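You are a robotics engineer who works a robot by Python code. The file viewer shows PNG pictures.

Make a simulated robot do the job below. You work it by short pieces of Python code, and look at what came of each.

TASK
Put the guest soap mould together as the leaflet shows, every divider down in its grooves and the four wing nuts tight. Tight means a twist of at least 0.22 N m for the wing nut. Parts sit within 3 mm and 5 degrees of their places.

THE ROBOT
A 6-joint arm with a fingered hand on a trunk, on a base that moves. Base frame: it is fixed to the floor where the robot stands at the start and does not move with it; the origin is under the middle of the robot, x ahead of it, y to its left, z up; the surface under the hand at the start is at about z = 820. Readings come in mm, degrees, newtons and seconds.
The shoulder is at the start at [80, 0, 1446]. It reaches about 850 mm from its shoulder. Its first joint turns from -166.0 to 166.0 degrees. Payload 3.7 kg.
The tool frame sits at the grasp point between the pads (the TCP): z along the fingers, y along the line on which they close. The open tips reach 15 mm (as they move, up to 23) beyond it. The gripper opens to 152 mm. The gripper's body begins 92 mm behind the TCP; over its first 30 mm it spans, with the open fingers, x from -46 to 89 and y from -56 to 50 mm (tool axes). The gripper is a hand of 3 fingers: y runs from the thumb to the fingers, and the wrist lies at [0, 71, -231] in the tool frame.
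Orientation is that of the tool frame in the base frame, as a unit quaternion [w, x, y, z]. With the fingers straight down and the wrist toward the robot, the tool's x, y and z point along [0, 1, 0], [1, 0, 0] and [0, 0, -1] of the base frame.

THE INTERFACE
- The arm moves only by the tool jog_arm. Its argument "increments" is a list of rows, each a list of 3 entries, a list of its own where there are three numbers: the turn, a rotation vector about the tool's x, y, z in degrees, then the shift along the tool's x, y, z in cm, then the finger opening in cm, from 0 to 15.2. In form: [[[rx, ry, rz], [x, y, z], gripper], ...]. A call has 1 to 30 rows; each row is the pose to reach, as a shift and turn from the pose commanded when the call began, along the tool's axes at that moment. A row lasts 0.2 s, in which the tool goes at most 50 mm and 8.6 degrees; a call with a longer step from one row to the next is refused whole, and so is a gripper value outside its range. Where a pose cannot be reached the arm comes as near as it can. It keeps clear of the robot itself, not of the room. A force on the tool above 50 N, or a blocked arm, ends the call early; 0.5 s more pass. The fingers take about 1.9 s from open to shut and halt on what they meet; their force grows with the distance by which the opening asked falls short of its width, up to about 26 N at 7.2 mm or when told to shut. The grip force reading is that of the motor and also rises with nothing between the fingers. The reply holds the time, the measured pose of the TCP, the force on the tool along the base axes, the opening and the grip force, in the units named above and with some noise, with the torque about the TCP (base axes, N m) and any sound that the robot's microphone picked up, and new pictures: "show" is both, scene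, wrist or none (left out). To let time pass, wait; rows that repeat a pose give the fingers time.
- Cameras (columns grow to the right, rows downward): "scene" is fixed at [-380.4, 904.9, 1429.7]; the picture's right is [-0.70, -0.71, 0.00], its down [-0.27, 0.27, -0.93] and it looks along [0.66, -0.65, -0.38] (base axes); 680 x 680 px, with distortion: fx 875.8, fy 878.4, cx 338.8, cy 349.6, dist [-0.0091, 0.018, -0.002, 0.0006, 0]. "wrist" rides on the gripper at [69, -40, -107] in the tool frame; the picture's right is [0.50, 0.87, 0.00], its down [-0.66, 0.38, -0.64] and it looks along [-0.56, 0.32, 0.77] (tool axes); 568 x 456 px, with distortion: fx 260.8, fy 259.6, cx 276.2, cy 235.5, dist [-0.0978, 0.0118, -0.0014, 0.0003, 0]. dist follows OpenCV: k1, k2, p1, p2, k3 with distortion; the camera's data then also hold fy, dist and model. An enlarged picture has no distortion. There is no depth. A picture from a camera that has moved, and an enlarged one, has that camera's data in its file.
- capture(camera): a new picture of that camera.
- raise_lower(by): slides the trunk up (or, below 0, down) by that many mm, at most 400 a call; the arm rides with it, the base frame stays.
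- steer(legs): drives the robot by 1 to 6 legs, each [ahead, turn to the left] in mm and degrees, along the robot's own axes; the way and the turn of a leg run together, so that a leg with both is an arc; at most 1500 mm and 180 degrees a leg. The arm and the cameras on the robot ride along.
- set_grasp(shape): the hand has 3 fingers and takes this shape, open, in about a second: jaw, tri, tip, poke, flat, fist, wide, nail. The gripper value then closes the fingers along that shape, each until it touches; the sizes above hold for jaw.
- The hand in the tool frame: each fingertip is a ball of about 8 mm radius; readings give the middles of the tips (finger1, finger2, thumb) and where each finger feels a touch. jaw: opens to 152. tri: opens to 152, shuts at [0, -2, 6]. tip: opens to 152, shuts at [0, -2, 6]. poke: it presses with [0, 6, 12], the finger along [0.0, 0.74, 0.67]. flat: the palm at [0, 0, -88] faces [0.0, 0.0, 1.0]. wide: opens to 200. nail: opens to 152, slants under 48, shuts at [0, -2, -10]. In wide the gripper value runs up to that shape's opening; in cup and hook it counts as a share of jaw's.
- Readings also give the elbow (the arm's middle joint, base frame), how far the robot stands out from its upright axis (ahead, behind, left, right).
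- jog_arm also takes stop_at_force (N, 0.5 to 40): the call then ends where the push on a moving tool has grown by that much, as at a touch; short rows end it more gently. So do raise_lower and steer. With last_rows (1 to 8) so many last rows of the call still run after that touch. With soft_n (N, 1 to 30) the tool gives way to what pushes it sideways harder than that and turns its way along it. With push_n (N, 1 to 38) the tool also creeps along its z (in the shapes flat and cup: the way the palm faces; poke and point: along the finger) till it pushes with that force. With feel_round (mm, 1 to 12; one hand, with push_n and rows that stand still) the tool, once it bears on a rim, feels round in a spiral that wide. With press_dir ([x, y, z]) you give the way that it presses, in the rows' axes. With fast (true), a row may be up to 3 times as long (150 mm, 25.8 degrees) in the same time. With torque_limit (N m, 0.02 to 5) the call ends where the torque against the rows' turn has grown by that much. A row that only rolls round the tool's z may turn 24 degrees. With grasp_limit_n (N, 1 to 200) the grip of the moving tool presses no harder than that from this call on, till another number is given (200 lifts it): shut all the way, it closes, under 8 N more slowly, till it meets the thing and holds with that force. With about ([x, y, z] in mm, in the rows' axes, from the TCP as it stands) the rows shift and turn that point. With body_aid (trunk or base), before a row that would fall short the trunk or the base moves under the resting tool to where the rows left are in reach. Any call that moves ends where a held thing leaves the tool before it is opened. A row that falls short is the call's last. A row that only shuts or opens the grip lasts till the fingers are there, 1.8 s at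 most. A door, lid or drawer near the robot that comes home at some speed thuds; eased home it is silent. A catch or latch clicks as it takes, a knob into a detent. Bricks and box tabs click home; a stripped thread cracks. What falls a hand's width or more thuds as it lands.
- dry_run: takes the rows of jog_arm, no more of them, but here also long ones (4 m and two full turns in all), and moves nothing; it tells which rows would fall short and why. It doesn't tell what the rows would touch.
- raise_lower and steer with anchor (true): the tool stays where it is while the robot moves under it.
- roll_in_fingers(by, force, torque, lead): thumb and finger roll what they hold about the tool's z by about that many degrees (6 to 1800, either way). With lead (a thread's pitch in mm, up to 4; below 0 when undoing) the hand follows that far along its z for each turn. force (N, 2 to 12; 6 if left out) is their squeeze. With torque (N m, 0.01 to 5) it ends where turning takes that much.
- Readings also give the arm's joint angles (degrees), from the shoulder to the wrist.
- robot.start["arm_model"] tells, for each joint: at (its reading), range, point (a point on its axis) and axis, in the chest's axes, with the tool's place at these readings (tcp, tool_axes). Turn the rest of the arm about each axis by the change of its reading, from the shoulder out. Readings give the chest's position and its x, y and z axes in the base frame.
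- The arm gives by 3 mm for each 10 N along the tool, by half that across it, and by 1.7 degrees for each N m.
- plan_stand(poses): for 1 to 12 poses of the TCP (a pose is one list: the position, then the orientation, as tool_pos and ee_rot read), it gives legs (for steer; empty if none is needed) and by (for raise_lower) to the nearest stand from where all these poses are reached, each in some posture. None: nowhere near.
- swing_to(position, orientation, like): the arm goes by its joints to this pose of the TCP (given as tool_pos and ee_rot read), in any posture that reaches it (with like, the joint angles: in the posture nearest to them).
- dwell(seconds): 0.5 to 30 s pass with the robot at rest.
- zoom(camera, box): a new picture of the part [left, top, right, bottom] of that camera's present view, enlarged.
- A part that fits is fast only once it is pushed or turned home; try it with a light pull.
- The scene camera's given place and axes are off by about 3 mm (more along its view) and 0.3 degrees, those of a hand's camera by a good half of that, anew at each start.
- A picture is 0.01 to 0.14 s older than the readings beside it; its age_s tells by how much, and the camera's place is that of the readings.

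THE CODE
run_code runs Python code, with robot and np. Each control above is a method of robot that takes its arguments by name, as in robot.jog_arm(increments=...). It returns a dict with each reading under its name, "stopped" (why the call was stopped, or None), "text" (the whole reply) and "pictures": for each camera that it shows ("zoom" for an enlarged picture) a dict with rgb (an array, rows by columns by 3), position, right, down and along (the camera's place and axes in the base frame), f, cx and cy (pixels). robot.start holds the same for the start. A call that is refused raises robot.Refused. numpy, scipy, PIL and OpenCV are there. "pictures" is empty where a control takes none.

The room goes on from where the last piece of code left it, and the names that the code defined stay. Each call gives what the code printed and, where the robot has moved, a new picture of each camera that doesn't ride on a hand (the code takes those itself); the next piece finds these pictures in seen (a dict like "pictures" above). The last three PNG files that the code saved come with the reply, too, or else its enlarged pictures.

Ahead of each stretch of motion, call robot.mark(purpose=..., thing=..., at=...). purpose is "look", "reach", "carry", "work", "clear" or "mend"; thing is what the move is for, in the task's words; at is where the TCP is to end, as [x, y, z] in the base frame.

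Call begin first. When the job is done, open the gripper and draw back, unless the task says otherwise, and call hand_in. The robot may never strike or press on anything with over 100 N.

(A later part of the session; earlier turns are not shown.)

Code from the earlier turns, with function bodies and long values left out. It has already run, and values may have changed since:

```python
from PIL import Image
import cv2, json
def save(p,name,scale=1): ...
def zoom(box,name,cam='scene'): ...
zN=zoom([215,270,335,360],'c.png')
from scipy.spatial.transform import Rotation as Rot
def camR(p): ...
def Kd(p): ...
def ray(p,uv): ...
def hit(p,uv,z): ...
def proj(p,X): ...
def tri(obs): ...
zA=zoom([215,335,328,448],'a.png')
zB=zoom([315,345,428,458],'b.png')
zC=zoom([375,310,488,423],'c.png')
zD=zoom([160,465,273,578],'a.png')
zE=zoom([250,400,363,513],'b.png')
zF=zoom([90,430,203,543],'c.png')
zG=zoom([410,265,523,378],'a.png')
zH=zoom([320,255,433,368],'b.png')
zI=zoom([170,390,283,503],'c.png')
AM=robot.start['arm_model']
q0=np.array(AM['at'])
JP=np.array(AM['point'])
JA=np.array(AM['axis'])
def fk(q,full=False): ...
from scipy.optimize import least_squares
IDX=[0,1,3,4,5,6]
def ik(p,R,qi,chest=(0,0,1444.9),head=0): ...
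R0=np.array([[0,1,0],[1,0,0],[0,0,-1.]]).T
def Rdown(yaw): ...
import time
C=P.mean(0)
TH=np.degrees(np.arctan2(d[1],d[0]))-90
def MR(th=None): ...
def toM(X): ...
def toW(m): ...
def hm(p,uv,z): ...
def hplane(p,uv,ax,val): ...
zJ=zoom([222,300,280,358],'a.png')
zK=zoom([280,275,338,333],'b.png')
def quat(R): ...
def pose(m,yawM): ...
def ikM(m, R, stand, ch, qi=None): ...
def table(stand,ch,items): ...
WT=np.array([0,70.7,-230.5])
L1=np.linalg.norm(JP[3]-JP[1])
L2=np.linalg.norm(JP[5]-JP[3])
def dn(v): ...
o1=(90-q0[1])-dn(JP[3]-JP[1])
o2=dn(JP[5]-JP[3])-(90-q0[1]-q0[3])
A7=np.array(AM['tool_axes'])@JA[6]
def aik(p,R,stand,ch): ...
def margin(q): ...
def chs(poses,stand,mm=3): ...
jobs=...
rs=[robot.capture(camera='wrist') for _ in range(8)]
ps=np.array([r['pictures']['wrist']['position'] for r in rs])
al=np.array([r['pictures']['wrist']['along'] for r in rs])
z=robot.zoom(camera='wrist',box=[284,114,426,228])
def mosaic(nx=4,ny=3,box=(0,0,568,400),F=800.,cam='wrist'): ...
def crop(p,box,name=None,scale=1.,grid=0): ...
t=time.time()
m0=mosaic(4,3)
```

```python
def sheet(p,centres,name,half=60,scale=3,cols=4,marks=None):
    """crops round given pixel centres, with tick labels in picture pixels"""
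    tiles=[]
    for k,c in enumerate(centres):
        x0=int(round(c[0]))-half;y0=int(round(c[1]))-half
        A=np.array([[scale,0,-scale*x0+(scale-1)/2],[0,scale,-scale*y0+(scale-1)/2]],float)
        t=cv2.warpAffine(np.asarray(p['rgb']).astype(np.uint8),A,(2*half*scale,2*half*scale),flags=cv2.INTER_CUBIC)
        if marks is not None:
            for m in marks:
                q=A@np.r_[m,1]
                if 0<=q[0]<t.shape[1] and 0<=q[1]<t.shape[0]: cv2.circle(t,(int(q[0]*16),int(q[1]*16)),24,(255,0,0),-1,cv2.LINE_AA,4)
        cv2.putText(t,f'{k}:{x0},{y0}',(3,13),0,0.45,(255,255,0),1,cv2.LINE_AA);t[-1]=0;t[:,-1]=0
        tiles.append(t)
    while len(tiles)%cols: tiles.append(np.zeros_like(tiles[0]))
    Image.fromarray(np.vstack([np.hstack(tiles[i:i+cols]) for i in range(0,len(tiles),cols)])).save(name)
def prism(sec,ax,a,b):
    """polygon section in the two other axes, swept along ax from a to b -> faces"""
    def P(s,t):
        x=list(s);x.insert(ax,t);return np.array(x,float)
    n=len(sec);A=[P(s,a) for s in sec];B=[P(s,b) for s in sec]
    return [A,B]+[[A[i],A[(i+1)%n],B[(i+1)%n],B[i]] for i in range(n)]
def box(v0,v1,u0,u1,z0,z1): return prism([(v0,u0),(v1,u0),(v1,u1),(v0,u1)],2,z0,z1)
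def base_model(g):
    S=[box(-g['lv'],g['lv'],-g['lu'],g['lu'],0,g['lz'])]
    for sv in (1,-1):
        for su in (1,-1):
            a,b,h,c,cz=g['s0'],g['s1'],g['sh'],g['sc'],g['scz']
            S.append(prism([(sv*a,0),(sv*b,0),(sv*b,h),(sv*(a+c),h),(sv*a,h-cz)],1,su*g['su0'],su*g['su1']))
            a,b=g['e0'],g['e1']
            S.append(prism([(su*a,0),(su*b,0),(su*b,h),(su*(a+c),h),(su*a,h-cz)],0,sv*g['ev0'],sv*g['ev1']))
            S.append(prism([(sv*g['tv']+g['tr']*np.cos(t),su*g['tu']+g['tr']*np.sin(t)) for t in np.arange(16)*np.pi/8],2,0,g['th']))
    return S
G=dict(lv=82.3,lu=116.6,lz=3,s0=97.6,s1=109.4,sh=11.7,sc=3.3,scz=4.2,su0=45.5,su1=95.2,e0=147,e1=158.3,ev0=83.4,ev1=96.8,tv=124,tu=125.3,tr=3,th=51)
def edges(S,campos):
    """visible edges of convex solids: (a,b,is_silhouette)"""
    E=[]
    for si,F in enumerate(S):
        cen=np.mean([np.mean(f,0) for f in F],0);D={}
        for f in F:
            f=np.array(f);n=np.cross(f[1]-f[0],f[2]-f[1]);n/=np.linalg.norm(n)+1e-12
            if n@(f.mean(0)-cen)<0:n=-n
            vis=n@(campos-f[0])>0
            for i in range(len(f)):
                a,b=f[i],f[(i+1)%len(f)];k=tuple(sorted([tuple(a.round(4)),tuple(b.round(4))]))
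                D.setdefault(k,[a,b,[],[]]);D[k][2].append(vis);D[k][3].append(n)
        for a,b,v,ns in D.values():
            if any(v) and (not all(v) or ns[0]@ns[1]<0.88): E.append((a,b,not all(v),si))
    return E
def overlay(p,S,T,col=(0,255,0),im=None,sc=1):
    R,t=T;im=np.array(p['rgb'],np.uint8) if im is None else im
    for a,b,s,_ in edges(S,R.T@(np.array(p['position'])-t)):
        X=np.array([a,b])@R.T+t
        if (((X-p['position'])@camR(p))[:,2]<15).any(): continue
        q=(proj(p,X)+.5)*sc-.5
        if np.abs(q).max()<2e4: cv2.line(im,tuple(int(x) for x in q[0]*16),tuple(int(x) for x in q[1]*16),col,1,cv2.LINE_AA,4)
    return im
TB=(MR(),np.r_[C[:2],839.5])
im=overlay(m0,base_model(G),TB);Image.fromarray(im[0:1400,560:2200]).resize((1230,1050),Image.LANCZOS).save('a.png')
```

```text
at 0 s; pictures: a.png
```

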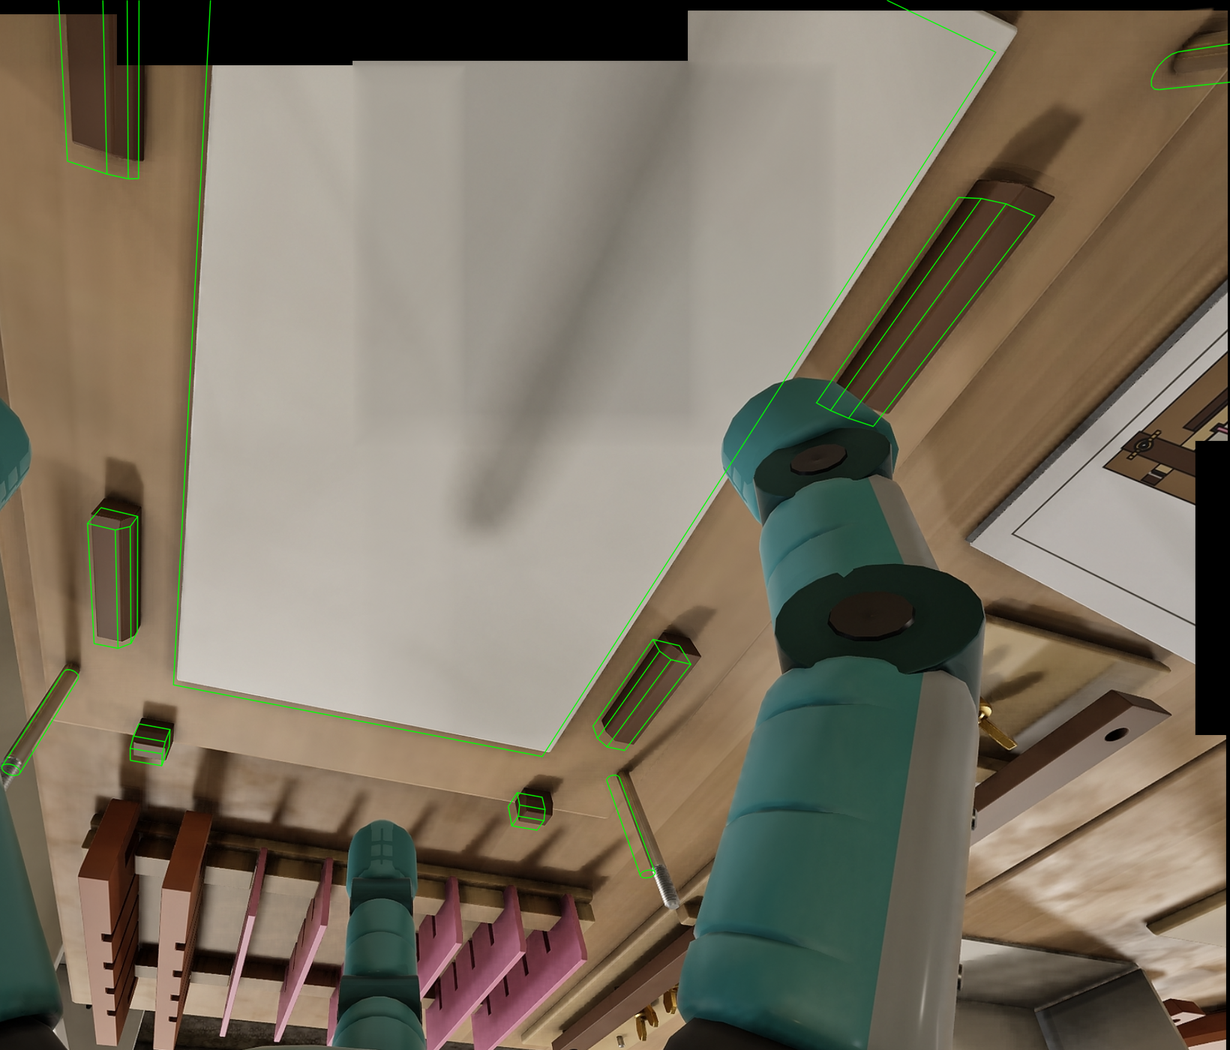

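```python
from scipy.ndimage import map_coordinates, gaussian_filter1d
def pr(sec,ax,a,b):
    sec=np.array(sec,float);return np.vstack([np.insert(sec,ax,a,1),np.insert(sec,ax,b,1)])
def bx(v0,v1,u0,u1,z0,z1): return pr([(v0,u0),(v1,u0),(v1,u1),(v0,u1)],2,z0,z1)
def faces(V):
    n=len(V)//2;F=[list(range(n)),list(range(n,2*n))]+[[i,(i+1)%n,n+(i+1)%n,n+i] for i in range(n)]
    c=V.mean(0);N=[];D=[]
    for f in F:
        P=V[f];nn=np.cross(P-P.mean(0),np.roll(P,-1,0)-P.mean(0)).sum(0);nn/=np.linalg.norm(nn)+1e-12
        if nn@(P.mean(0)-c)<0:nn=-nn
        N.append(nn);D.append(nn@P[0])
    return F,np.array(N),np.array(D)
def vis_samples(S,p,step=10,only=None,minlen=5):
    """S list of prisms (world). returns rows: solid,i,j,t ; points"""
    o=np.array(p['position'],float);FN=[faces(V) for V in S];rows=[];X=[];Rc=camR(p);H,W=p['rgb'].shape[:2]
    for si,V in enumerate(S):
        if only is not None and not only[si]: continue
        F,N,D=FN[si];v=N@o>D;E={}
        for fi,f in enumerate(F):
            for k in range(len(f)): E.setdefault(tuple(sorted((f[k],f[(k+1)%len(f)]))),[]).append(fi)
        for (i,j),(fa,fb) in E.items():
            if not(v[fa] or v[fb]) or (v[fa] and v[fb] and N[fa]@N[fb]>0.88): continue
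            dep=max(30,np.linalg.norm((V[i]+V[j])/2-o));L=np.linalg.norm(V[i]-V[j])*p['f']/dep
            if L<minlen: continue
            n=int(min(60,max(1,L/step)));ts=(np.arange(n)+.5)/n
            for t in ts: rows.append((si,i,j,t));X.append(V[i]+(V[j]-V[i])*t)
    if not rows: return np.zeros((0,4)),np.zeros((0,3))
    rows=np.array(rows);X=np.array(X);ok=((X-o)@Rc)[:,2]>20
    uv=proj(p,X);ok&=(uv[:,0]>8)&(uv[:,0]<W-8)&(uv[:,1]>8)&(uv[:,1]<H-8)
    rows=rows[ok];X=X[ok];ok=np.ones(len(X),bool);d=o-X;d/=np.linalg.norm(d,axis=1)[:,None]
    for si,(F,N,D) in enumerate(FN):
        num=(D+np.where(rows[:,0]==si,-1,0.02)[:,None])-X@N.T;den=d@N.T
        with np.errstate(divide='ignore',invalid='ignore'): t=num/den
        t0=np.where(den<0,t,-1e9).max(1);t1=np.where(den>0,t,1e9).min(1)
        ok&=~((t0<t1)&(t1>0.4)&(rows[:,0]!=si))
    return rows[ok],X[ok]
def logim(p):
    if '_L' not in p: p['_L']=np.log(np.asarray(p['rgb'],np.float32)+25)
    return p['_L']
def measure(S,p,pc,w,step=10,only=None,thr=0.035):
    rows,X=vis_samples(S,pc,step,only)
    if len(rows)==0: return rows,np.zeros((0,2)),np.zeros(0)
    dX=np.array([S[int(s)][int(j)]-S[int(s)][int(i)] for s,i,j,t in rows]);dX/=np.linalg.norm(dX,axis=1)[:,None]
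    uv=proj(pc,X);tg=proj(pc,X+dX*.5)-uv;tg/=np.linalg.norm(tg,axis=1)[:,None]+1e-9;nr=np.c_[-tg[:,1],tg[:,0]]
    ss=np.arange(-w-3,w+3.01,.5);aa=np.array([-3,-1.5,0,1.5,3])
    Q=uv[:,None,None,:]+ss[None,:,None,None]*nr[:,None,None,:]+aa[None,None,:,None]*tg[:,None,None,:]
    im=np.asarray(p['rgb']);prof=np.stack([map_coordinates(im[...,c],[Q[...,1],Q[...,0]],order=1,output=np.float32,mode='nearest').mean(2) for c in range(3)],-1)
    g=gaussian_filter1d(prof,1.6,axis=1,order=1)*2;gm=np.linalg.norm(g,axis=2)/(prof.mean((1,2))[:,None]+30)
    sc=gm*np.exp(-.5*(ss/(w*.9))**2);pk=(gm>=np.roll(gm,1,1))&(gm>np.roll(gm,-1,1))&(np.abs(ss)<=w);sc=np.where(pk,sc,0)
    k=np.clip(sc.argmax(1),1,len(ss)-2);r=np.arange(len(k));a,b,c=gm[r,k-1],gm[r,k],gm[r,k+1]
    s=ss[k]+.5*np.clip(.5*(a-c)/(a-2*b+c-1e-9),-1,1);ok=(sc.max(1)>0)&(b>thr)&(prof.sum(2).min(1)>6)
    if 'mask' in p: ok&=~p['mask'][uv[:,1].astype(int),uv[:,0].astype(int)]
    return rows[ok],(uv+nr*s[:,None])[ok],b[ok]
def adj(p,d):
    R=camR(p);q=dict(p);q['position']=np.array(p['position'])+R@np.array(d[:3]);R=R@Rot.from_rotvec(np.radians(d[3:6])).as_matrix()
    q['right'],q['down'],q['along']=R.T;return q
def place(S,v,u,z,yaw=0,rv=0,ru=0):
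    R=MR()@Rot.from_euler('ZYX',[yaw,ru,rv],degrees=True).as_matrix();t=toW([v,u,z]);return [V@R.T+t for V in S]
SIX=['x','y','z','a','b','c']
def camof(p,P):
    d=np.array([P.get(p['cam']+k,0.) for k in SIX])+np.array([P.get(p.get('id','')+'_'+k,0.) for k in SIX]);return adj(p,d)
def fit(views,P,free,ws=(14,7,4,3),step=10,sig=1.0,verbose=True,prior=None,extra=None):
    """views: list of (picture, fn(P)->(solids,flags)); free: name->sigma"""
    P=dict(P);P0=dict(P) if prior is None else prior;names=list(free);sg=np.array([free[n] for n in names]);m0_=np.array([P0.get(n,0.) for n in names])
    for w in ws:
        M=[]
        for p,fn in views:
            S,fl=fn(P);rows,uv,st=measure(S,p,camof(p,P),w,step,fl);off=np.cumsum([0]+[len(V) for V in S]);si=rows[:,0].astype(int)
            M.append((off[si]+rows[:,1].astype(int),off[si]+rows[:,2].astype(int),rows[:,3],uv))
        def res(x,raw=False):
            Q=dict(P);Q.update(zip(names,x));out=[];cache={}
            for (p,fn),(I,J,t,uv) in zip(views,M):
                if fn not in cache: cache[fn]=np.vstack(fn(Q)[0])
                V=cache[fn];pc=camof(p,Q);d=V[J]-V[I];X=V[I]+d*t[:,None]
                if len(X)==0: out.append(np.zeros(0));continue
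                a=proj(pc,X);tg=proj(pc,X+d*.01)-a;tg/=np.linalg.norm(tg,axis=1)[:,None]
                out.append(np.cross(tg,uv-a))
            if raw: return out
            r=np.concatenate(out)/sig;c=max(0.7,w/4)/sig
            r=np.sign(r)*c*np.sqrt(np.log1p((r/c)**2))*0.35
            return np.r_[r,(x-m0_)/sg,extra(Q) if extra else []]
        s=least_squares(res,np.array([P.get(n,0.) for n in names],float),x_scale=sg,max_nfev=12,diff_step=None,method='trf');P.update(zip(names,map(float,s.x)))
    sd=np.sqrt(np.diag(np.linalg.inv(s.jac.T@s.jac)));rr=res(s.x,True)
    if verbose:
        print('n,med:',[(len(r),round(float(np.median(np.abs(r))),2)) if len(r) else 0 for r in rr]);print(' '.join(f'{n}={P[n]:.2f}({e:.2f})' for n,e in zip(names,sd) if verbose==2 or '_' not in n))
    return P
def draw(p,P,fn,name,box=None,sc=1.,gain=1.):
    pc=camof(p,P);S,fl=fn(P);rows,X=vis_samples(S,pc,7,None,2);uv=proj(pc,X)
    H,W=p['rgb'].shape[:2];box=box or (0,0,W,H);im=np.clip(np.ascontiguousarray(crop(p,box,None,sc))*gain,0,255).astype(np.uint8)
    for q in (uv-box[:2]+.5)*sc-.5: cv2.circle(im,(int(q[0]*16),int(q[1]*16)),11,(255,255,0),-1,cv2.LINE_AA,4)
    Image.fromarray(im).save(name)
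def base_S(g):
    S=[bx(-g['lv'],g['lv'],-g['lu'],g['lu'],0,g['lz'])]
    for sv in (1,-1):
        for su in (1,-1):
            a,b,h,c,cz=g['s0'],g['s1'],g['sh'],g['sc'],g['scz']
            S.append(pr([(sv*a,0),(sv*b,0),(sv*b,h),(sv*(a+c),h),(sv*a,h-cz)],1,su*g['su0'],su*g['su1']))
            a,b=g['e0'],g['e1']
            S.append(pr([(su*a,0),(su*b,0),(su*b,h),(su*(a+c),h),(su*a,h-cz)],0,sv*g['ev0'],sv*g['ev1']))
            S.append(pr([(sv*g['tv']+g['tr']*np.cos(t),su*g['tu']+g['tr']*np.sin(t)) for t in np.arange(16)*np.pi/8],2,0,g['th']))
    return S
def f_base(P):
    S=place(base_S(P),P['bv'],P['bu'],P['bz'],P['byaw']);return S,[True]*len(S)
P=dict(G);P.update(bv=0,bu=0,bz=839.5,byaw=0)
for z in (zA,zB,zC,zD,zE,zF,zG,zH,zI,zJ,zK,zN): z['cam']='S'
m0['cam']='W';m0['id']='m0'
SC={'S'+k:s for k,s in zip(SIX,[3,3,5,.3,.3,.3])};WC={'W'+k:s for k,s in zip(SIX,[1.7,1.7,2.5,.17,.17,.17])}
t=time.time()
P=fit([(z,f_base) for z in (zA,zB,zC)],P,{k:2 for k in G}|{'bv':2,'bu':2,'byaw':.5},ws=(5,3,2));print(time.time()-t)
P1=fit([(m0,f_base)],dict(P,bv=1.5,bu=4),{'bv':5,'bu':5,'bz':5,'byaw':1},ws=(16,8,4,3))
draw(m0,P1,f_base,'a.png',(560,0,2200,1400),.75)
```

```text
n,med: [(390, 0.21), (450, 0.36), (324, 0.27)]
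lv=82.71(0.13) lu=116.55(0.14) lz=3.70(0.11) s0=97.76(0.17) s1=109.27(0.11) sh=11.86(0.12) sc=2.64(0.25) scz=4.63(0.22) su0=45.53(0.30) su1=95.53(0.35) e0=147.05(0.36) e1=158.34(0.29) ev0=83.06(0.25) ev1=96.87(0.20) tv=123.91(0.11) tu=125.17(0.22) tr=2.98(0.08) th=51.00(2.00) bv=-0.19(0.11) bu=0.57(0.17) byaw=0.05(0.03)
3.359908103942871
n,med: [(525, 0.96)]
bv=1.36(0.06) bu=4.32(0.14) bz=839.79(0.10) byaw=0.11(0.04)
at 0 s; pictures: a.png
```

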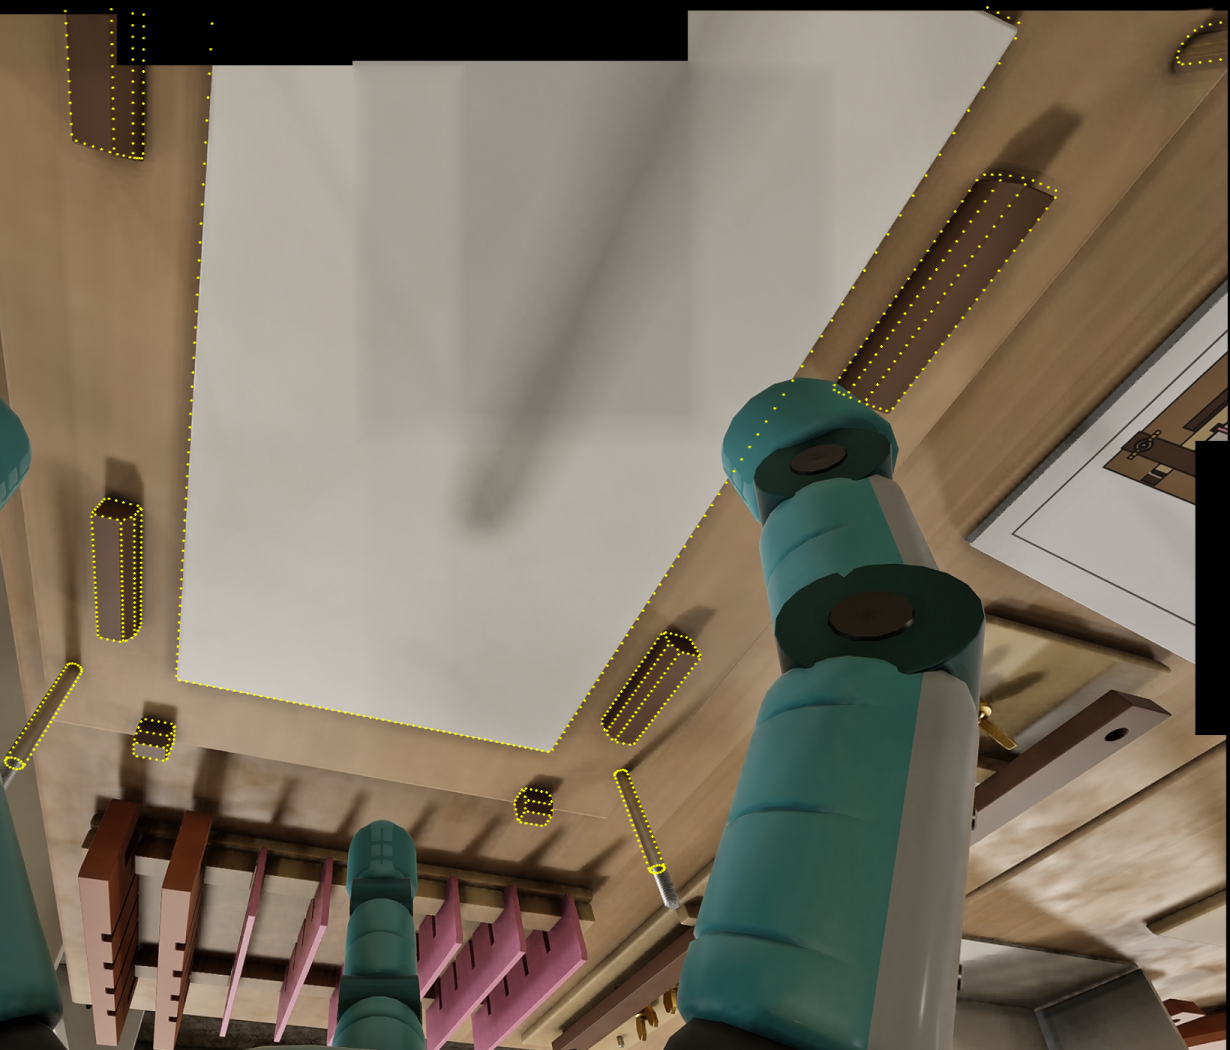

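```python
_vs=vis_samples
def vis_samples(S,p,step=10,only=None,minlen=5):
    rows,X=_vs(S,p,step,only,minlen)
    if len(rows)==0: return rows,X
    d=np.array([S[int(s)][int(j)]-S[int(s)][int(i)] for s,i,j,t in rows]);d/=np.linalg.norm(d,axis=1)[:,None]
    a=np.cross(d,[.31,.57,.76]);a/=np.linalg.norm(a,axis=1)[:,None];b=np.cross(d,a);an=np.arange(24)*np.pi/12
    Q=X[:,None]+0.1*(a[:,None]*np.cos(an)[None,:,None]+b[:,None]*np.sin(an)[None,:,None]);ins=np.zeros(Q.shape[:2],bool)
    for V in S:
        near=((X>V.min(0)-.3)&(X<V.max(0)+.3)).all(1)
        if near.any():
            F,N,D=faces(V);ins[near]|=((Q[near]@N.T)<=D+1e-6).all(2)
    c=ins.sum(1);ok=(c<=11)|((c>=14)&(c<=21));return rows[ok],X[ok]
def tooth(y0,y1,z0,z1,l,r):
    """polygon (y,z), top corners cut by l=(dy,dz), r=(dy,dz)"""
    return [(y0,z0),(y1,z0),(y1,z1-r[1]),(y1-r[0],z1),(y0+l[0],z1),(y0,z1-l[1])]
def wall_S(g,red=False):
    t,H,gd,gw=g['t']/2,g['H'],g['gd'],g['gw']/2;fl=(g['gf'],g['gz']);ch=(g['nf'],g['nz']);e=(1e-2,1e-2)
    n=4 if red else 6;ys=(np.arange(n)-(n-1)/2)*g['pit'];nc=g['ncr'] if red else g['ncl'];L=(g['Lr'] if red else g['Ll'])/2;nw=g['nw']/2;yi=nc-nw
    S=[]
    if not red:
        S.append(pr(tooth(-yi,yi,0,H,ch,ch),0,-t,t-gd));bd=[-yi]+[y+s*gw for y in ys for s in (-1,1)]+[yi]
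        for k in range(n+1): S.append(pr(tooth(bd[2*k],bd[2*k+1],0,H,ch if k==0 else fl,ch if k==n else fl),0,t-gd,t))
        for s in (1,-1):
            S.append(bx(-t,t,s*yi,s*(nc+nw),0,H/2));pl=[(nc+nw,0),(L-ch[0],0),(L,ch[1]),(L,H-ch[1]),(L-ch[0],H),(nc+nw+ch[0],H),(nc+nw,H-ch[1])]
            S.append(pr([(s*y,z) for y,z in pl],0,-t,t))
    else:
        S.append(pr([(y,H-z) for y,z in tooth(-yi,yi,0,H,ch,ch)],0,-t,t-gd));bd=[-yi]+[y+s*gw for y in ys for s in (-1,1)]+[yi]
        for k in range(n+1): S.append(pr(tooth(bd[2*k],bd[2*k+1],0,H,e if k==0 else fl,e if k==n else fl),0,t-gd,t))
        for s in (1,-1):
            S.append(bx(-t,t,s*yi,s*(nc+nw),H/2,H));pl=[(nc+nw,H),(L-ch[0],H),(L,H-ch[1]),(L,ch[1]),(L-ch[0],0),(nc+nw+ch[0],0),(nc+nw,ch[1])]
            S.append(pr([(s*y,z) for y,z in pl],0,-t,t))
    return S
def div_S(g,pink=False):
    t,H=g['dt']/2,g['dH'];n=4 if pink else 6;L=(g['Lp'] if pink else g['Lg'])/2;ys=(np.arange(n)-(n-1)/2)*g['pit'];sw=g['dw']/2;fl=(g['df'],g['dz']);ch=(g['dc'],g['dcz'])
    bd=[-L]+[y+s*sw for y in ys for s in (-1,1)]+[L]
    pol=[tooth(bd[2*k],bd[2*k+1],H/2,H,ch if k==0 else fl,ch if k==n else fl) for k in range(n+1)]+[[(y,H/2-z) for y,z in tooth(-L,L,0,H/2,ch,ch)]]
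    return [pr([(y,H-z if pink else z) for y,z in q],0,-t,t) for q in pol]
def bar_S(g): return [bx(-g['bw']/2,g['bw']/2,-g['bL']/2,g['bL']/2,0,g['bH'])]
def shape(kind,g): return {'w':lambda:wall_S(g),'r':lambda:wall_S(g,True),'g':lambda:div_S(g),'p':lambda:div_S(g,True),'B':lambda:bar_S(g)}[kind]()
D=dict(t=13.6,H=46,gd=4.5,gw=5,gf=2,gz=4,nf=2,nz=4,nw=15,pit=34.1,ncl=124.9,ncr=91,Ll=292,Lr=224,dt=4,dH=42,dw=5,df=2,dz=4,dc=2,dcz=4,Lg=241,Lp=173,bw=22,bL=278,bH=10)
P.update(D)
rack={'w1':(-105.7,348),'w2':(-67.6,348),'g1':(-29.3,348.5),'g2':(8.8,348.5),'g3':(47,348.5),'g4':(85,348.5),'r1':(-105.5,-339),'r2':(-67.2,-339)}
rack.update({f'p{i+1}':(-29.5+38*i,-339) for i in range(6)})
for k,(v,u) in rack.items(): P.update({k+'v':v,k+'u':u,k+'y':0})
P['rz']=826.3
def mk(names,base=False,fitonly=None):
    def fn(P):
        S=[];fl=[];sh={}
        if base: S+=f_base(P)[0];fl+=[base==1]*len(S)
        for k in names:
            if k[0] not in sh: sh[k[0]]=shape(k[0],P)
            s=place(sh[k[0]],P[k+'v'],P[k+'u'],P.get(k+'z',P['rz']),P[k+'y'],P.get(k+'rv',0),P.get(k+'ru',0));S+=s;fl+=[fitonly is None or k in fitonly]*len(s)
        return S,fl
    return fn
LEFT=['w1','w2','g1','g2','g3','g4'];RIGHT=['r1','r2']+[f'p{i}' for i in range(1,7)]
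fL=mk(LEFT);fR=mk(RIGHT)
def posefree(names,s=1.5,sy=.3): return {k+a:(sy if a=='y' else s) for k in names for a in 'vuy'}
t=time.time()
P=fit([(z,fL) for z in (zD,zE,zF,zI)],P,posefree(LEFT)|{k:1 for k in ['t','H','gd','gw','gf','gz','nf','nz','nw','pit','ncl','Ll','dt','dH','dw','df','dz','dc','dcz','Lg']},ws=(6,3,2));print(time.time()-t)
draw(zD,P,fL,'a.png',sc=1.5);draw(zF,P,fL,'b.png',sc=1.5)
```

```text
n,med: [(733, 0.26), (556, 0.21), (898, 0.35), (1197, 0.24)]
w1v=-105.49(0.10) w1u=347.80(0.16) w1y=0.03(0.03) w2v=-67.34(0.12) w2u=347.80(0.17) w2y=0.02(0.03) g1v=-29.57(0.18) g1u=348.34(0.23) g1y=-0.01(0.03) g2v=8.61(0.19) g2u=348.24(0.22) g2y=-0.00(0.04) g3v=46.83(0.20) g3u=348.10(0.23) g3y=-0.02(0.05) g4v=84.73(0.20) g4u=348.28(0.22) g4y=-0.01(0.05) t=13.81(0.07) H=45.64(0.11) gd=5.00(0.13) gw=4.94(0.50) gf=2.05(0.28) gz=3.31(0.28) nf=1.82(0.17) nz=3.55(0.65) nw=15.36(0.22) pit=34.22(0.03) ncl=125.08(0.12) Ll=291.92(0.25) dt=3.71(0.05) dH=41.47(0.15) dw=5.71(0.09) df=1.69(0.17) dz=3.29(0.50) dc=1.76(0.29) dcz=3.70(0.75) Lg=243.78(0.21)
9.38382601737976
at 0 s; pictures: a.png, b.png
```

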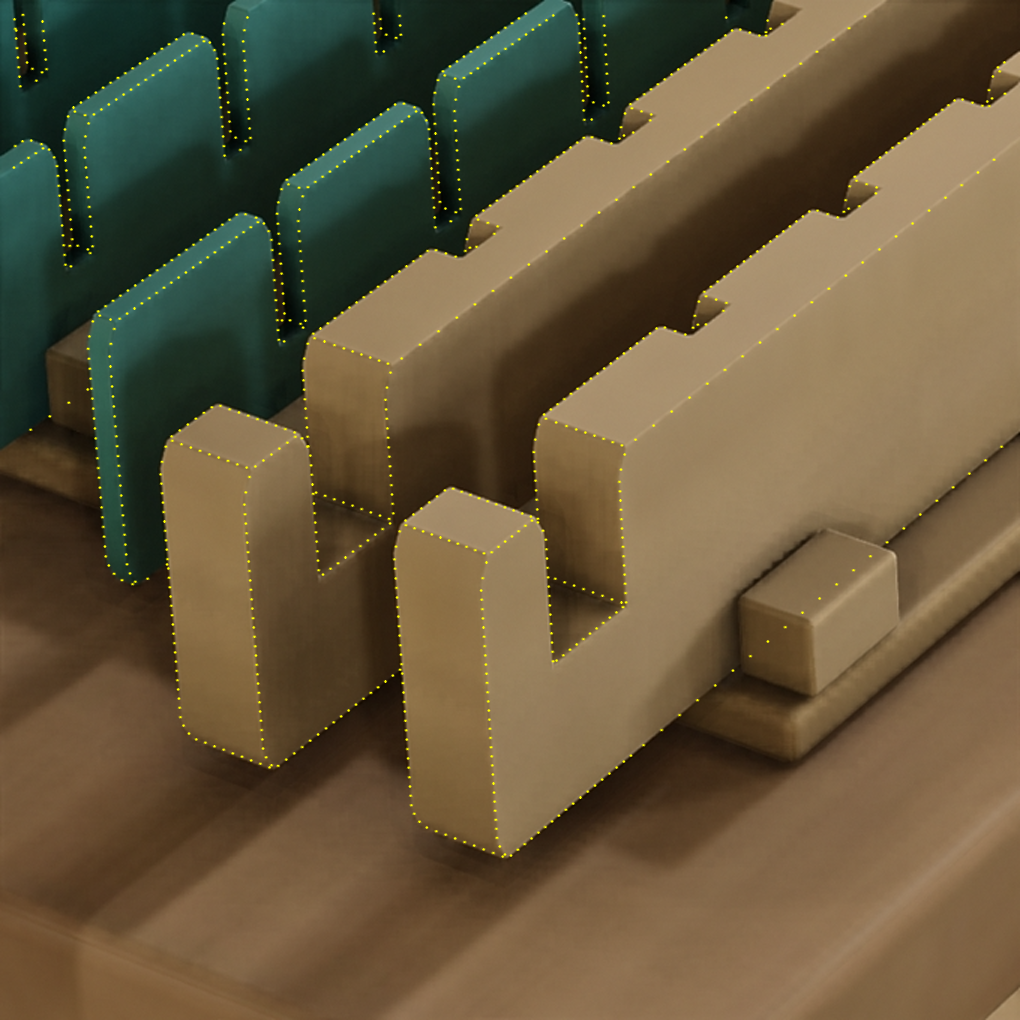

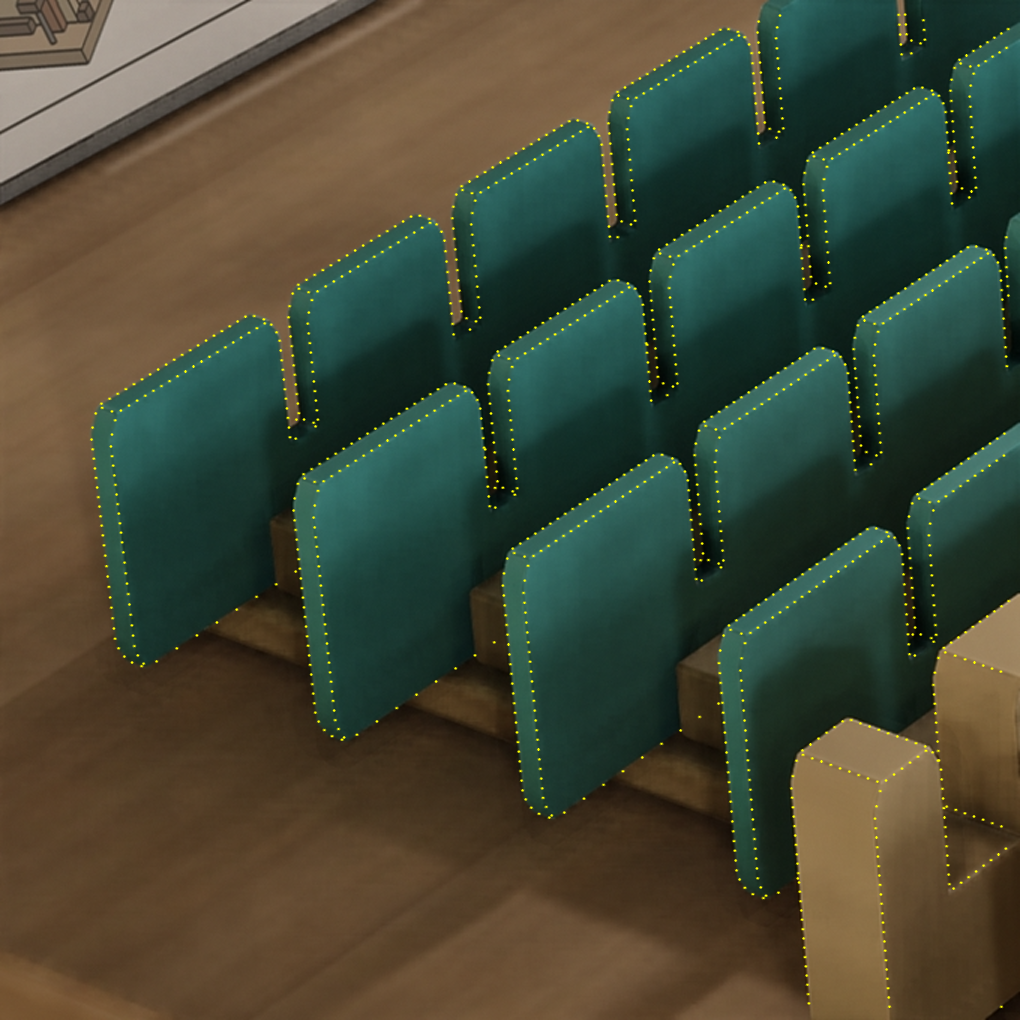

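```python
P=fit([(z,fR) for z in (zG,zH,zC)],P,posefree(RIGHT,2)|{k:1.5 for k in ['ncr','Lr','Lp']},ws=(8,4,2))
draw(zG,P,fR,'a.png',sc=1.2)
# shift everything to the wrist camera's estimate, by moving the scene camera the same way
P2=dict(P);dv,du,dz=P1['bv']-P['bv'],P1['bu']-P['bu'],P1['bz']-P['bz']
for k in LEFT+RIGHT+['b']: P2[k+'v']+=dv;P2[k+'u']+=du
P2['bz']+=dz;P2['rz']+=dz
dc=camR(zA).T@(MR()@np.array([dv,du,dz]));P2.update(Sx=dc[0],Sy=dc[1],Sz=dc[2])
fRB=mk(RIGHT,True)
DIM=list(G)+[k for k in D if k[0]!='b']
Pp=dict(P2,Sx=0,Sy=0,Sz=0)
free={k:1. for k in DIM}|posefree(LEFT+RIGHT,10,.5)|{'bv':10,'bu':10,'bz':10,'byaw':1,'rz':10}|SC|WC
views=[(z,f_base) for z in (zA,zB,zC)]+[(z,fL) for z in (zD,zE,zF,zI)]+[(z,fR) for z in (zG,zH)]+[(m0,fRB)]
t=time.time();P3=fit(views,P2,free,ws=(6,3),prior=Pp);print(time.time()-t)
draw(m0,P3,fRB,'b.png',(600,850,1500,1450),1.2)
```

```text
n,med: [(882, 0.15), (651, 0.22), (485, 0.23)]
r1v=-105.35(0.08) r1u=-339.75(0.31) r1y=0.03(0.06) r2v=-67.13(0.10) r2u=-339.63(0.35) r2y=0.04(0.07) p1v=-29.22(0.11) p1u=-338.66(0.38) p1y=-0.01(0.09) p2v=8.96(0.11) p2u=-338.82(0.31) p2y=-0.02(0.09) p3v=47.16(0.13) p3u=-338.82(0.38) p3y=-0.03(0.10) p4v=85.34(0.20) p4u=-338.69(0.48) p4y=-0.03(0.11) p5v=123.45(0.23) p5u=-338.43(0.54) p5y=-0.01(0.13) p6v=161.57(0.21) p6u=-338.27(0.52) p6y=0.02(0.18) ncr=91.22(0.43) Lr=224.82(0.61) Lp=176.06(0.45)
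n,med: [(390, 0.3), (449, 0.55), (320, 0.46), (739, 0.24), (560, 0.19), (927, 0.38), (1234, 0.27), (896, 0.15), (680, 0.23), (1528, 0.42)]
lv=82.60(0.15) lu=116.68(0.21) lz=3.59(0.11) s0=98.03(0.18) s1=109.73(0.19) sh=11.85(0.11) sc=3.29(0.14) scz=4.59(0.16) su0=45.50(0.16) su1=95.30(0.23) e0=146.60(0.34) e1=158.25(0.34) ev0=83.45(0.22) ev1=97.27(0.23) tv=124.53(0.21) tu=124.83(0.24) tr=2.97(0.07) th=51.00(1.00) t=13.87(0.06) H=45.57(0.13) gd=5.02(0.12) gw=4.88(0.76) gf=2.06(0.40) gz=3.26(0.68) nf=1.84(0.18) nz=3.05(0.50) nw=15.41(0.21) pit=34.19(0.06) ncl=125.03(0.21) ncr=91.06(0.46) Ll=291.79(0.48) Lr=224.49(0.63) dt=3.71(0.05) dH=42.01(0.16) dw=5.66(0.08) df=1.66(0.16) dz=3.49(0.21) dc=2.01(0.27) dcz=3.51(0.43) Lg=243.62(0.40) Lp=175.78(0.50) w1v=-104.76(1.37) w1u=351.54(1.56) w1y=0.04(0.09) w2v=-66.53(1.37) w2u=351.53(1.56) w2y=0.02(0.09) g1v=-29.34(1.38) g1u=352.89(1.57) g1y=0.00(0.09) g2v=8.89(1.39) g2u=352.81(1.57) g2y=0.01(0.09) g3v=47.16(1.41) g3u=352.66(1.58) g3y=-0.01(0.10) g4v=85.16(1.43) g4u=352.80(1.59) g4y=-0.02(0.10) r1v=-104.50(1.56) r1u=-334.59(1.69) r1y=0.03(0.10) r2v=-66.30(1.56) r2u=-334.45(1.70) r2y=0.02(0.11) p1v=-29.17(1.56) p1u=-331.72(1.72) p1y=0.02(0.12) p2v=8.99(1.56) p2u=-331.80(1.72) p2y=0.02(0.12) p3v=47.22(1.57) p3u=-331.91(1.75) p3y=0.00(0.13) p4v=85.39(1.58) p4u=-331.83(1.77) p4y=0.02(0.13) p5v=123.55(1.60) p5u=-331.72(1.78) p5y=0.01(0.14) p6v=161.72(1.62) p6u=-331.57(1.79) p6y=0.06(0.17) bv=2.21(1.38) bu=2.38(1.53) bz=838.37(1.80) byaw=0.03(0.08) rz=826.45(1.82) Sx=-0.20(2.01) Sy=0.06(1.67) Sz=-3.70(2.53) Sa=-0.04(0.03) Sb=-0.11(0.08) Sc=0.05(0.04) Wx=0.32(1.33) Wy=0.83(1.38) Wz=1.75(1.88) Wa=0.04(0.04) Wb=-0.02(0.08) Wc=0.03(0.07)
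43.84580183029175
at 0 s; pictures: a.png, b.png
```

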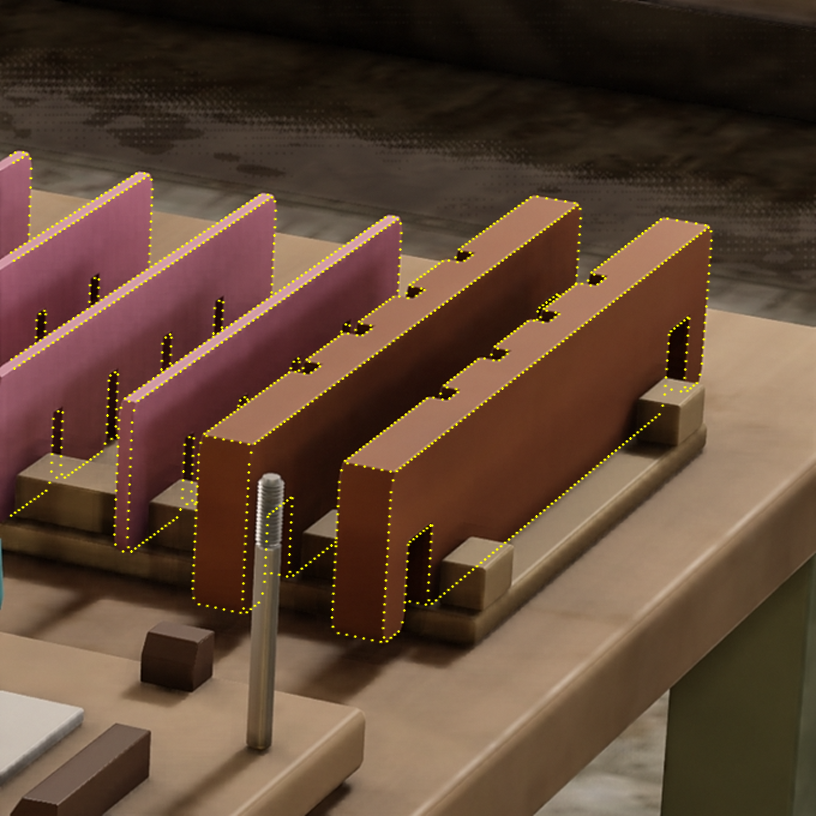

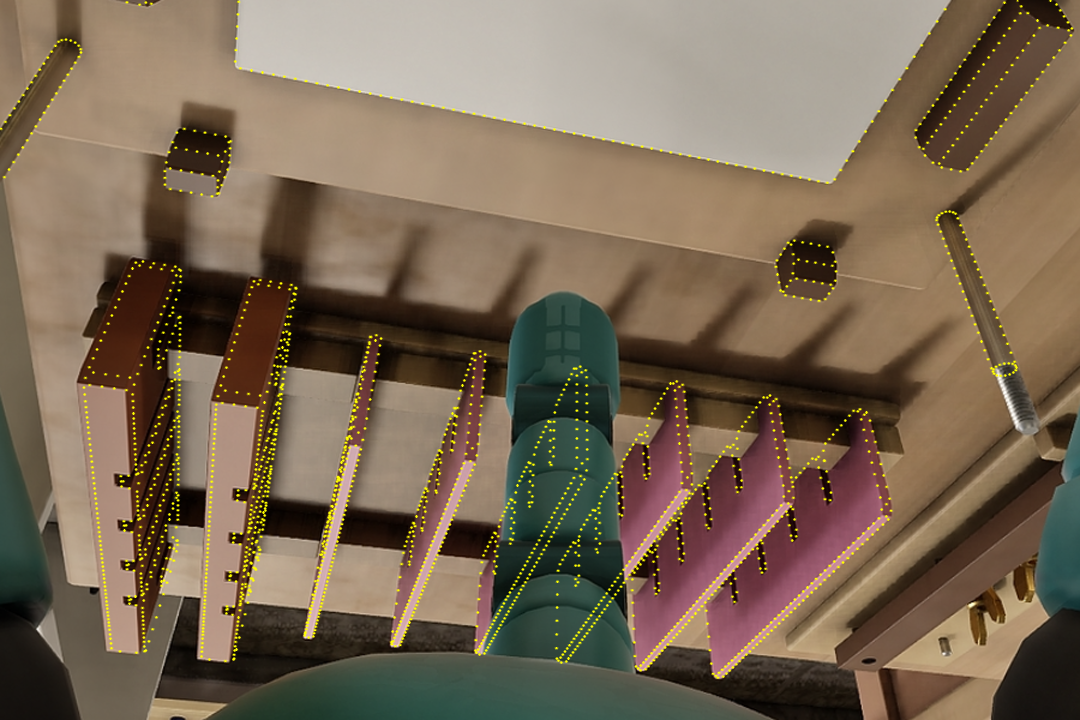

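```python
from scipy.interpolate import PchipInterpolator
P=P3
ST={'r':robot.start,'grip':15.2,'yaw':-TH,'log':[]}
def q2R(q): return Rot.from_quat([q[1],q[2],q[3],q[0]]).as_matrix()
def cur():
    r=ST['r'];return np.array(r['tool_pos'],float),q2R(r['ee_rot'])
def ori(yaw,tv=0,tu=0):
    """M-frame yaw; tv,tu: fingers lean toward +v / +u by that many degrees"""
    return Rot.from_rotvec(np.radians([tu,-tv,0])).as_matrix()@Rdown(yaw)
def unori(Rm,near):
    z=Rm[:,2];ax=np.cross([0,0,-1],z);s=np.linalg.norm(ax);rv=ax/(s+1e-12)*np.arcsin(min(1,s))
    Rr=Rot.from_rotvec(-rv).as_matrix()@Rm;y=np.degrees(np.arctan2(Rr[1,1],Rr[0,1]));y=near+(y-near+180)%360-180
    return y,-np.degrees(rv[1]),np.degrees(rv[0])
def curM():
    p,R=cur();return np.r_[toM(p),unori(MR().T@R,ST['yaw'])]
def stand():
    r=ST['r'];c=np.array(r['chest position']);ax=np.array(r['chest axes'][0]);m=toM(c)
    return (m[0],m[1],np.degrees(np.arctan2(ax[1],ax[0]))-TH),c[2]
def show(r=None):
    r=r or ST['r']
    print('t',r['time_s'],'M',curM(),'F',np.array(r['wrist_force'])@MR(),'T',np.array(r['ft_torque'])@MR(),'gap',r['finger_gap'],'gf',r['grip_force'],'stop:',r['stopped'])
def upd(r,quiet=False):
    if 'tool_pos' in r: ST['r']=r;ST['yaw']=curM()[3];ST['log'].append({k:v for k,v in r.items() if k!='pictures'})
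    if not quiet: show()
    return r
def W(v,u,z,yaw,g=None,tv=0,tu=0,slow=1.): return dict(x=np.array([v,u,z,yaw,tv,tu],float),g=g,slow=slow)
def plan(wps,vmax=40.,wmax=7.5,acc=9.,x0=None):
    X=[curM() if x0 is None else np.array(x0,float)]+[w['x'] for w in wps];g=[ST['grip']]
    for w in wps: g.append(g[-1] if w['g'] is None else w['g'])
    X=np.array(X);k=vmax/wmax
    dl=np.array([max(1e-3,np.hypot(np.linalg.norm(b[:3]-a[:3]),k*.6*np.linalg.norm(b[3:]-a[3:]))) for a,b in zip(X,X[1:])])
    s=np.r_[0,np.cumsum(dl)];ss=np.linspace(0,s[-1],800);Y=np.c_[X,g]
    Y=PchipInterpolator(s,Y)(ss) if len(s)>2 else Y[0]+(Y[1]-Y[0])*(ss/s[-1])[:,None]
    d=np.diff(Y,axis=0);ds=np.maximum(np.maximum(np.linalg.norm(d[:,:3],axis=1),k*np.linalg.norm(d[:,3:6],axis=1)),1e-6)
    seg=np.clip(np.searchsorted(s,ss[1:]-1e-9)-1,0,len(wps)-1);v=np.r_[0,[vmax*wps[i]['slow'] for i in seg]];v[0]=v[-1]=1.5
    for i in range(1,len(v)): v[i]=min(v[i],np.sqrt(v[i-1]**2+2*acc*ds[i-1]))
    for i in range(len(v)-2,-1,-1): v[i]=min(v[i],np.sqrt(v[i+1]**2+2*acc*ds[i]))
    T=np.r_[0,np.cumsum(ds/((v[1:]+v[:-1])/2))];n=max(1,int(np.ceil(T[-1])));tt=np.arange(1,n+1)*T[-1]/n
    return np.array([np.interp(tt,T,Y[:,j]) for j in range(7)]).T
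def rows_of(Y,x0=None):
    if x0 is None: p0,Rc=cur()
    else: p0,Rc=toW(x0[:3]),MR()@ori(*x0[3:6])
    out=[]
    for y in Y:
        R=MR()@ori(*y[3:6]);out.append([[round(float(a),3) for a in np.degrees(Rot.from_matrix(Rc.T@R).as_rotvec())],[round(float(a),3) for a in Rc.T@(toW(y[:3])-p0)/10],round(float(np.clip(y[6],0,15.2)),3)])
    return out
def check(Y,ch=None,st=None,full=False):
    s,c=stand();s=st or s;c=ch or c;qs=[aik(y[:3],ori(*y[3:6]),s,c) for y in Y];m=[margin(q) for q in qs]
    if full:
        for y,q,mm in zip(Y,qs,m): print(y.round(0),None if q is None else q.round(0),round(mm))
    ok=[q for q in qs if q is not None];jump=np.abs(np.diff(ok,axis=0)).max() if len(ok)>1 else 0
    print(len(Y),'rows; min margin %.1f at row %d; max joint step %.0f'%(min(m),int(np.argmin(m)),jump));return min(m)
def run(Y,quiet=False,**kw):
    assert len(Y)<=30,len(Y)
    r=robot.jog_arm(increments=rows_of(Y),**kw);ST['grip']=float(Y[-1][6]);ST['yaw']=Y[-1][3];ST['tgt']=np.array(Y[-1][:6]);upd(r,quiet)
    if not quiet: print('  err',curM()-Y[-1][:6])
    return r
def mark(purpose,thing,m): robot.mark(purpose=purpose,thing=thing,at=[round(float(a),1) for a in toW(m[:3])])
show();print(stand())
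Y=plan([W(-40,45,936,-55,9),W(-85,230,935,-105,3.6),W(-99.8,351.5,897,-120,3.6)])
check(Y,full=True)
print(robot.dry_run(increments=rows_of(Y))['text'])
```

```text
t 0.0 M [-18.56 -13.95 921.9  -14.67  -0.     0.  ] F [ 0.72 -0.4   0.4 ] T [ 0.03 -0.01  0.01] gap 151.9 gf 0.0 stop: None
((np.float64(-522.9796069185197), np.float64(173.70077087772484), np.float64(-14.66834371181534)), np.float64(1444.9))
[-19. -13. 922. -16.   0.   0.  15.] [   6.   50.   26.   -3. -116.   -5.] -1
[-20. -10. 924. -18.   0.   0.  15.] [   6.   48.   29.   -2. -118.   -3.] -3
[-22.  -6. 925. -23.   0.   0.  14.] [   6.   46.   34.    1. -120.    2.] -5
[-25.   1. 928. -28.   0.   0.  13.] [   6.   44.   40.    6. -123.    9.] -8
[-29.  11. 931. -36.   0.   0.  12.] [   7.   41.   47.   11. -126.   18.] -11
[-33.  22. 934. -43.   0.   0.  11.] [   6.   38.   53.   17. -127.   28.] -12
[-37.  35. 936. -50.   0.   0.  10.] [   6.   34.   59.   23. -128.   38.] -13
[-42.  51. 936. -57.   0.   0.   9.] [   6.   31.   65.   29. -127.   49.] -12
[-47.  69. 936. -65.   0.   0.   8.] [   4.   28.   72.   34. -125.   59.] -10
[-53.  90. 936. -72.   0.   0.   7.] [   3.   24.   78.   38. -121.   69.] -6
[-60. 114. 936. -79.   0.   0.   6.] [   1.   20.   84.   41. -117.   79.] -2
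[-67. 142. 936. -87.   0.   0.   5.] [  -3.   16.   90.   42. -112.   89.] 3
[-74. 173. 936. -94.   0.   0.   4.] [  -7.   13.   95.   42. -106.   99.] 9
[ -81.  209.  935. -101.    0.    0.    4.] [-12.  10.  99.  40. -99. 109.] 16
[ -88.  247.  934. -108.    0.    0.    4.] [-19.   7. 102.  37. -91. 119.] 24
[ -93.  283.  924. -113.    0.    0.    4.] [-26.   6. 101.  32. -83. 127.] 32
[ -96.  312.  913. -116.    0.    0.    4.] [-31.   6.  99.  29. -77. 134.] 38
[ -98.  333.  904. -118.    0.    0.    4.] [-35.   6.  97.  26. -73. 138.] 34
[ -99.  346.  899. -120.    0.    0.    4.] [-38.   7.  95.  25. -70. 141.] 31
[-100.  352.  897. -120.    0.    0.    4.] [-38.   7.  95.  24. -69. 142.] 30
20 rows; min margin -12.6 at row 6; max joint step 10
would fall short: row 3, 4, 5, 6, 7, 8, 9, 10, 11, 12, 13, 14, 15, 16, 17, 18, 19, 20 (row 3: joint 5 at its end (1 is at the shoulder); short by 7.0 mm and 4.0 degrees; another posture of the arm reaches the last pose; with body_aid the robot looks for a place from which the rows are in reach)
fingertips at the last pose, as now bent (base frame): [[423.0, 220.0, 892.0], [282.0, 259.0, 892.0], [386.0, 361.0, 892.0]]
at 0 s; pictures: scene
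```

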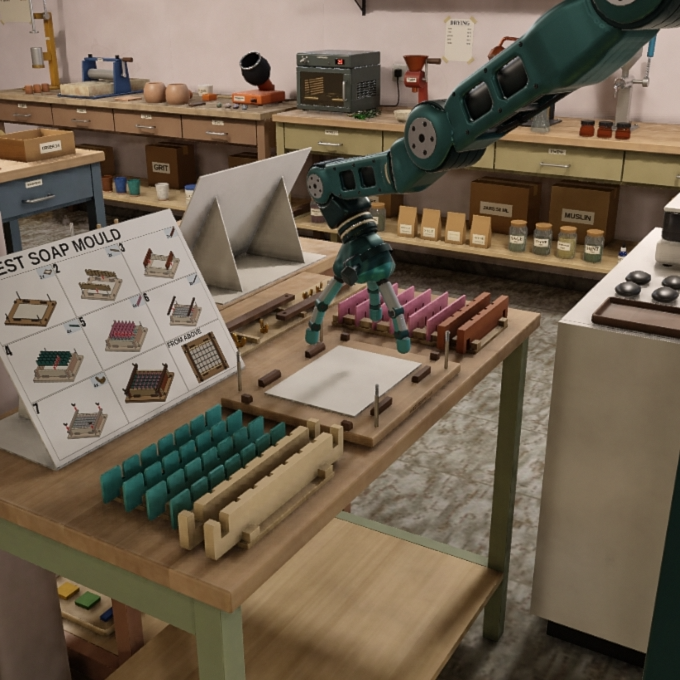

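```python
Y=plan([W(14,25,922,-55,10),W(0,140,926,-90,5),W(-70,290,922,-114,3.6),W(-99.8,351.5,897,-120,3.6)])
if check(Y)>-1:
    d=robot.dry_run(increments=rows_of(Y))['text'];print(d)
    if 'would fall short' not in d:
        mark('reach','long wall',[-99.8,351.5,866]);r=run(Y);print(r['text'])
else: check(Y,full=True)
```

```text
21 rows; min margin -99.0 at row 1; max joint step 41
[-17. -14. 922. -16.   0.   0.  15.] [   6.   51.   22.   -3. -114.   -5.] 1
[-14. -13. 922. -18.   0.   0.  15.] None -99
[-10. -11. 922. -22.   0.   0.  14.] None -99
[ -3.  -7. 922. -28.   0.   0.  13.] None -99
[  4.  -1. 922. -35.   0.   0.  13.] None -99
[  9.   7. 922. -42.   0.   0.  12.] None -99
[ 13.  17. 922. -50.   0.   0.  11.] None -99
[ 14.  28. 922. -57.   0.   0.  10.] [   6.   53.   20.   23. -105.   36.] 0
[ 13.  44. 923. -64.   0.   0.   9.] [   5.   45.   36.   29. -110.   47.] 5
[ 11.  65. 924. -71.   0.   0.   8.] [   3.   40.   47.   33. -110.   58.] 5
[  8.  91. 925. -79.   0.   0.   6.] [   1.   35.   57.   37. -108.   69.] 7
[  3. 121. 926. -86.   0.   0.   5.] [  -2.   30.   65.   39. -105.   80.] 10
[ -3. 154. 926. -93.   0.   0.   5.] [  -6.   26.   73.   41. -100.   91.] 15
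[ -17.  190.  926. -100.    0.    0.    4.] [-10.  21.  81.  40. -96. 101.] 19
[ -35.  224.  925. -105.    0.    0.    4.] [-15.  16.  87.  38. -91. 111.] 24
[ -53.  258.  924. -110.    0.    0.    4.] [-21.  13.  93.  35. -86. 119.] 29
[ -70.  291.  922. -114.    0.    0.    4.] [-27.  10.  96.  32. -81. 128.] 34
[ -83.  317.  915. -117.    0.    0.    4.] [-32.   8.  97.  28. -76. 134.] 38
[ -92.  336.  905. -119.    0.    0.    4.] [-35.   7.  96.  26. -72. 138.] 34
[ -98.  347.  899. -120.    0.    0.    4.] [-38.   7.  95.  25. -70. 141.] 31
[-100.  351.  897. -120.    0.    0.    4.] [-38.   7.  95.  24. -69. 142.] 30
21 rows; min margin -99.0 at row 1; max joint step 41
at 0 s; pictures: none, as the robot has not moved
```

```python
def margins(Y,ch=None,st=None):
    s,c=stand();s=st or s;c=ch or c
    return np.array([margin(aik(y[:3],ori(*y[3:6]),s,c)) for y in Y])
best=None
for v1 in (-12,-8,-4,0,4):
  for u1 in (5,15,25,40):
    for z1 in (918,922):
      Y=plan([W(v1,u1,z1,-50,10.5),W(-12,135,924,-90,5),W(-72,290,922,-114,3.6),W(-99.8,351.5,897,-120,3.6)])
      m=margins(Y);sc=m[1:].min()+0.3*m[:6].mean()
      if best is None or sc>best[0]: best=(sc,v1,u1,z1,Y,m)
print(best[1:4],best[5].round(0));Y=best[4]
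d=robot.dry_run(increments=rows_of(Y))['text'];print(d)
if 'would fall short' not in d:
    mark('reach','long wall',[-99.8,351.5,866]);r=run(Y);print(r['text'])
```

```text
(-4, 40, 918) [ 1.  2. -0. -1.  2.  1. -0. -0.  0.  2.  5.  9. 14. 19. 24. 29. 34. 38. 34. 31. 30.]
every row is in reach
fingertips at the last pose, as now bent (base frame): [[423.0, 220.0, 892.0], [282.0, 259.0, 892.0], [386.0, 361.0, 892.0]]
t 4.6 M [-100.64  352.89  898.1  -119.84   -0.09   -0.21] F [ 0.39  0.31 -0.7 ] T [ 0.03 -0.03  0.  ] gap 36.0 gf 0.0 stop: None
  err [-0.84  1.39  1.1   0.16 -0.09 -0.21]
time_s: 4.6
tool_pos: [363.3, 280.4, 898.1]
ee_rot: [0.002, 0.991, -0.132, 0.0]
wrist_force: [0.3, 0.4, -0.7]
ft_torque: [0.04, -0.02, 0.0]
finger_gap: 36.0
grip_force: 0.0
shape: jaw
fingertips: [[21.2, 12.9, 5.7], [-23.0, 13.2, 5.5], [-0.5, -25.6, 5.4]]
joint angles: [-38.6, 7.0, 0.0, 94.5, 23.9, -69.4, 141.8]
elbow: [139.2, 47.9, 1110.8]
joints allow a turn about the tool's z of: [20.0, -80.0]
trunk travel left (down, up): [-806.0, 34.0]
robot x, y, heading: [0.1, 1.2, 0.2]
stands out: [469.0, 268.0, 350.0, 304.0]
chest position: [-0.2, 0.4, 1444.9]
chest axes: [[1.0, 0.0, 0.0001], [0.0, 1.0, -0.0002], [-0.0001, 0.0002, 1.0]]
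at 5 s; pictures: scene
```

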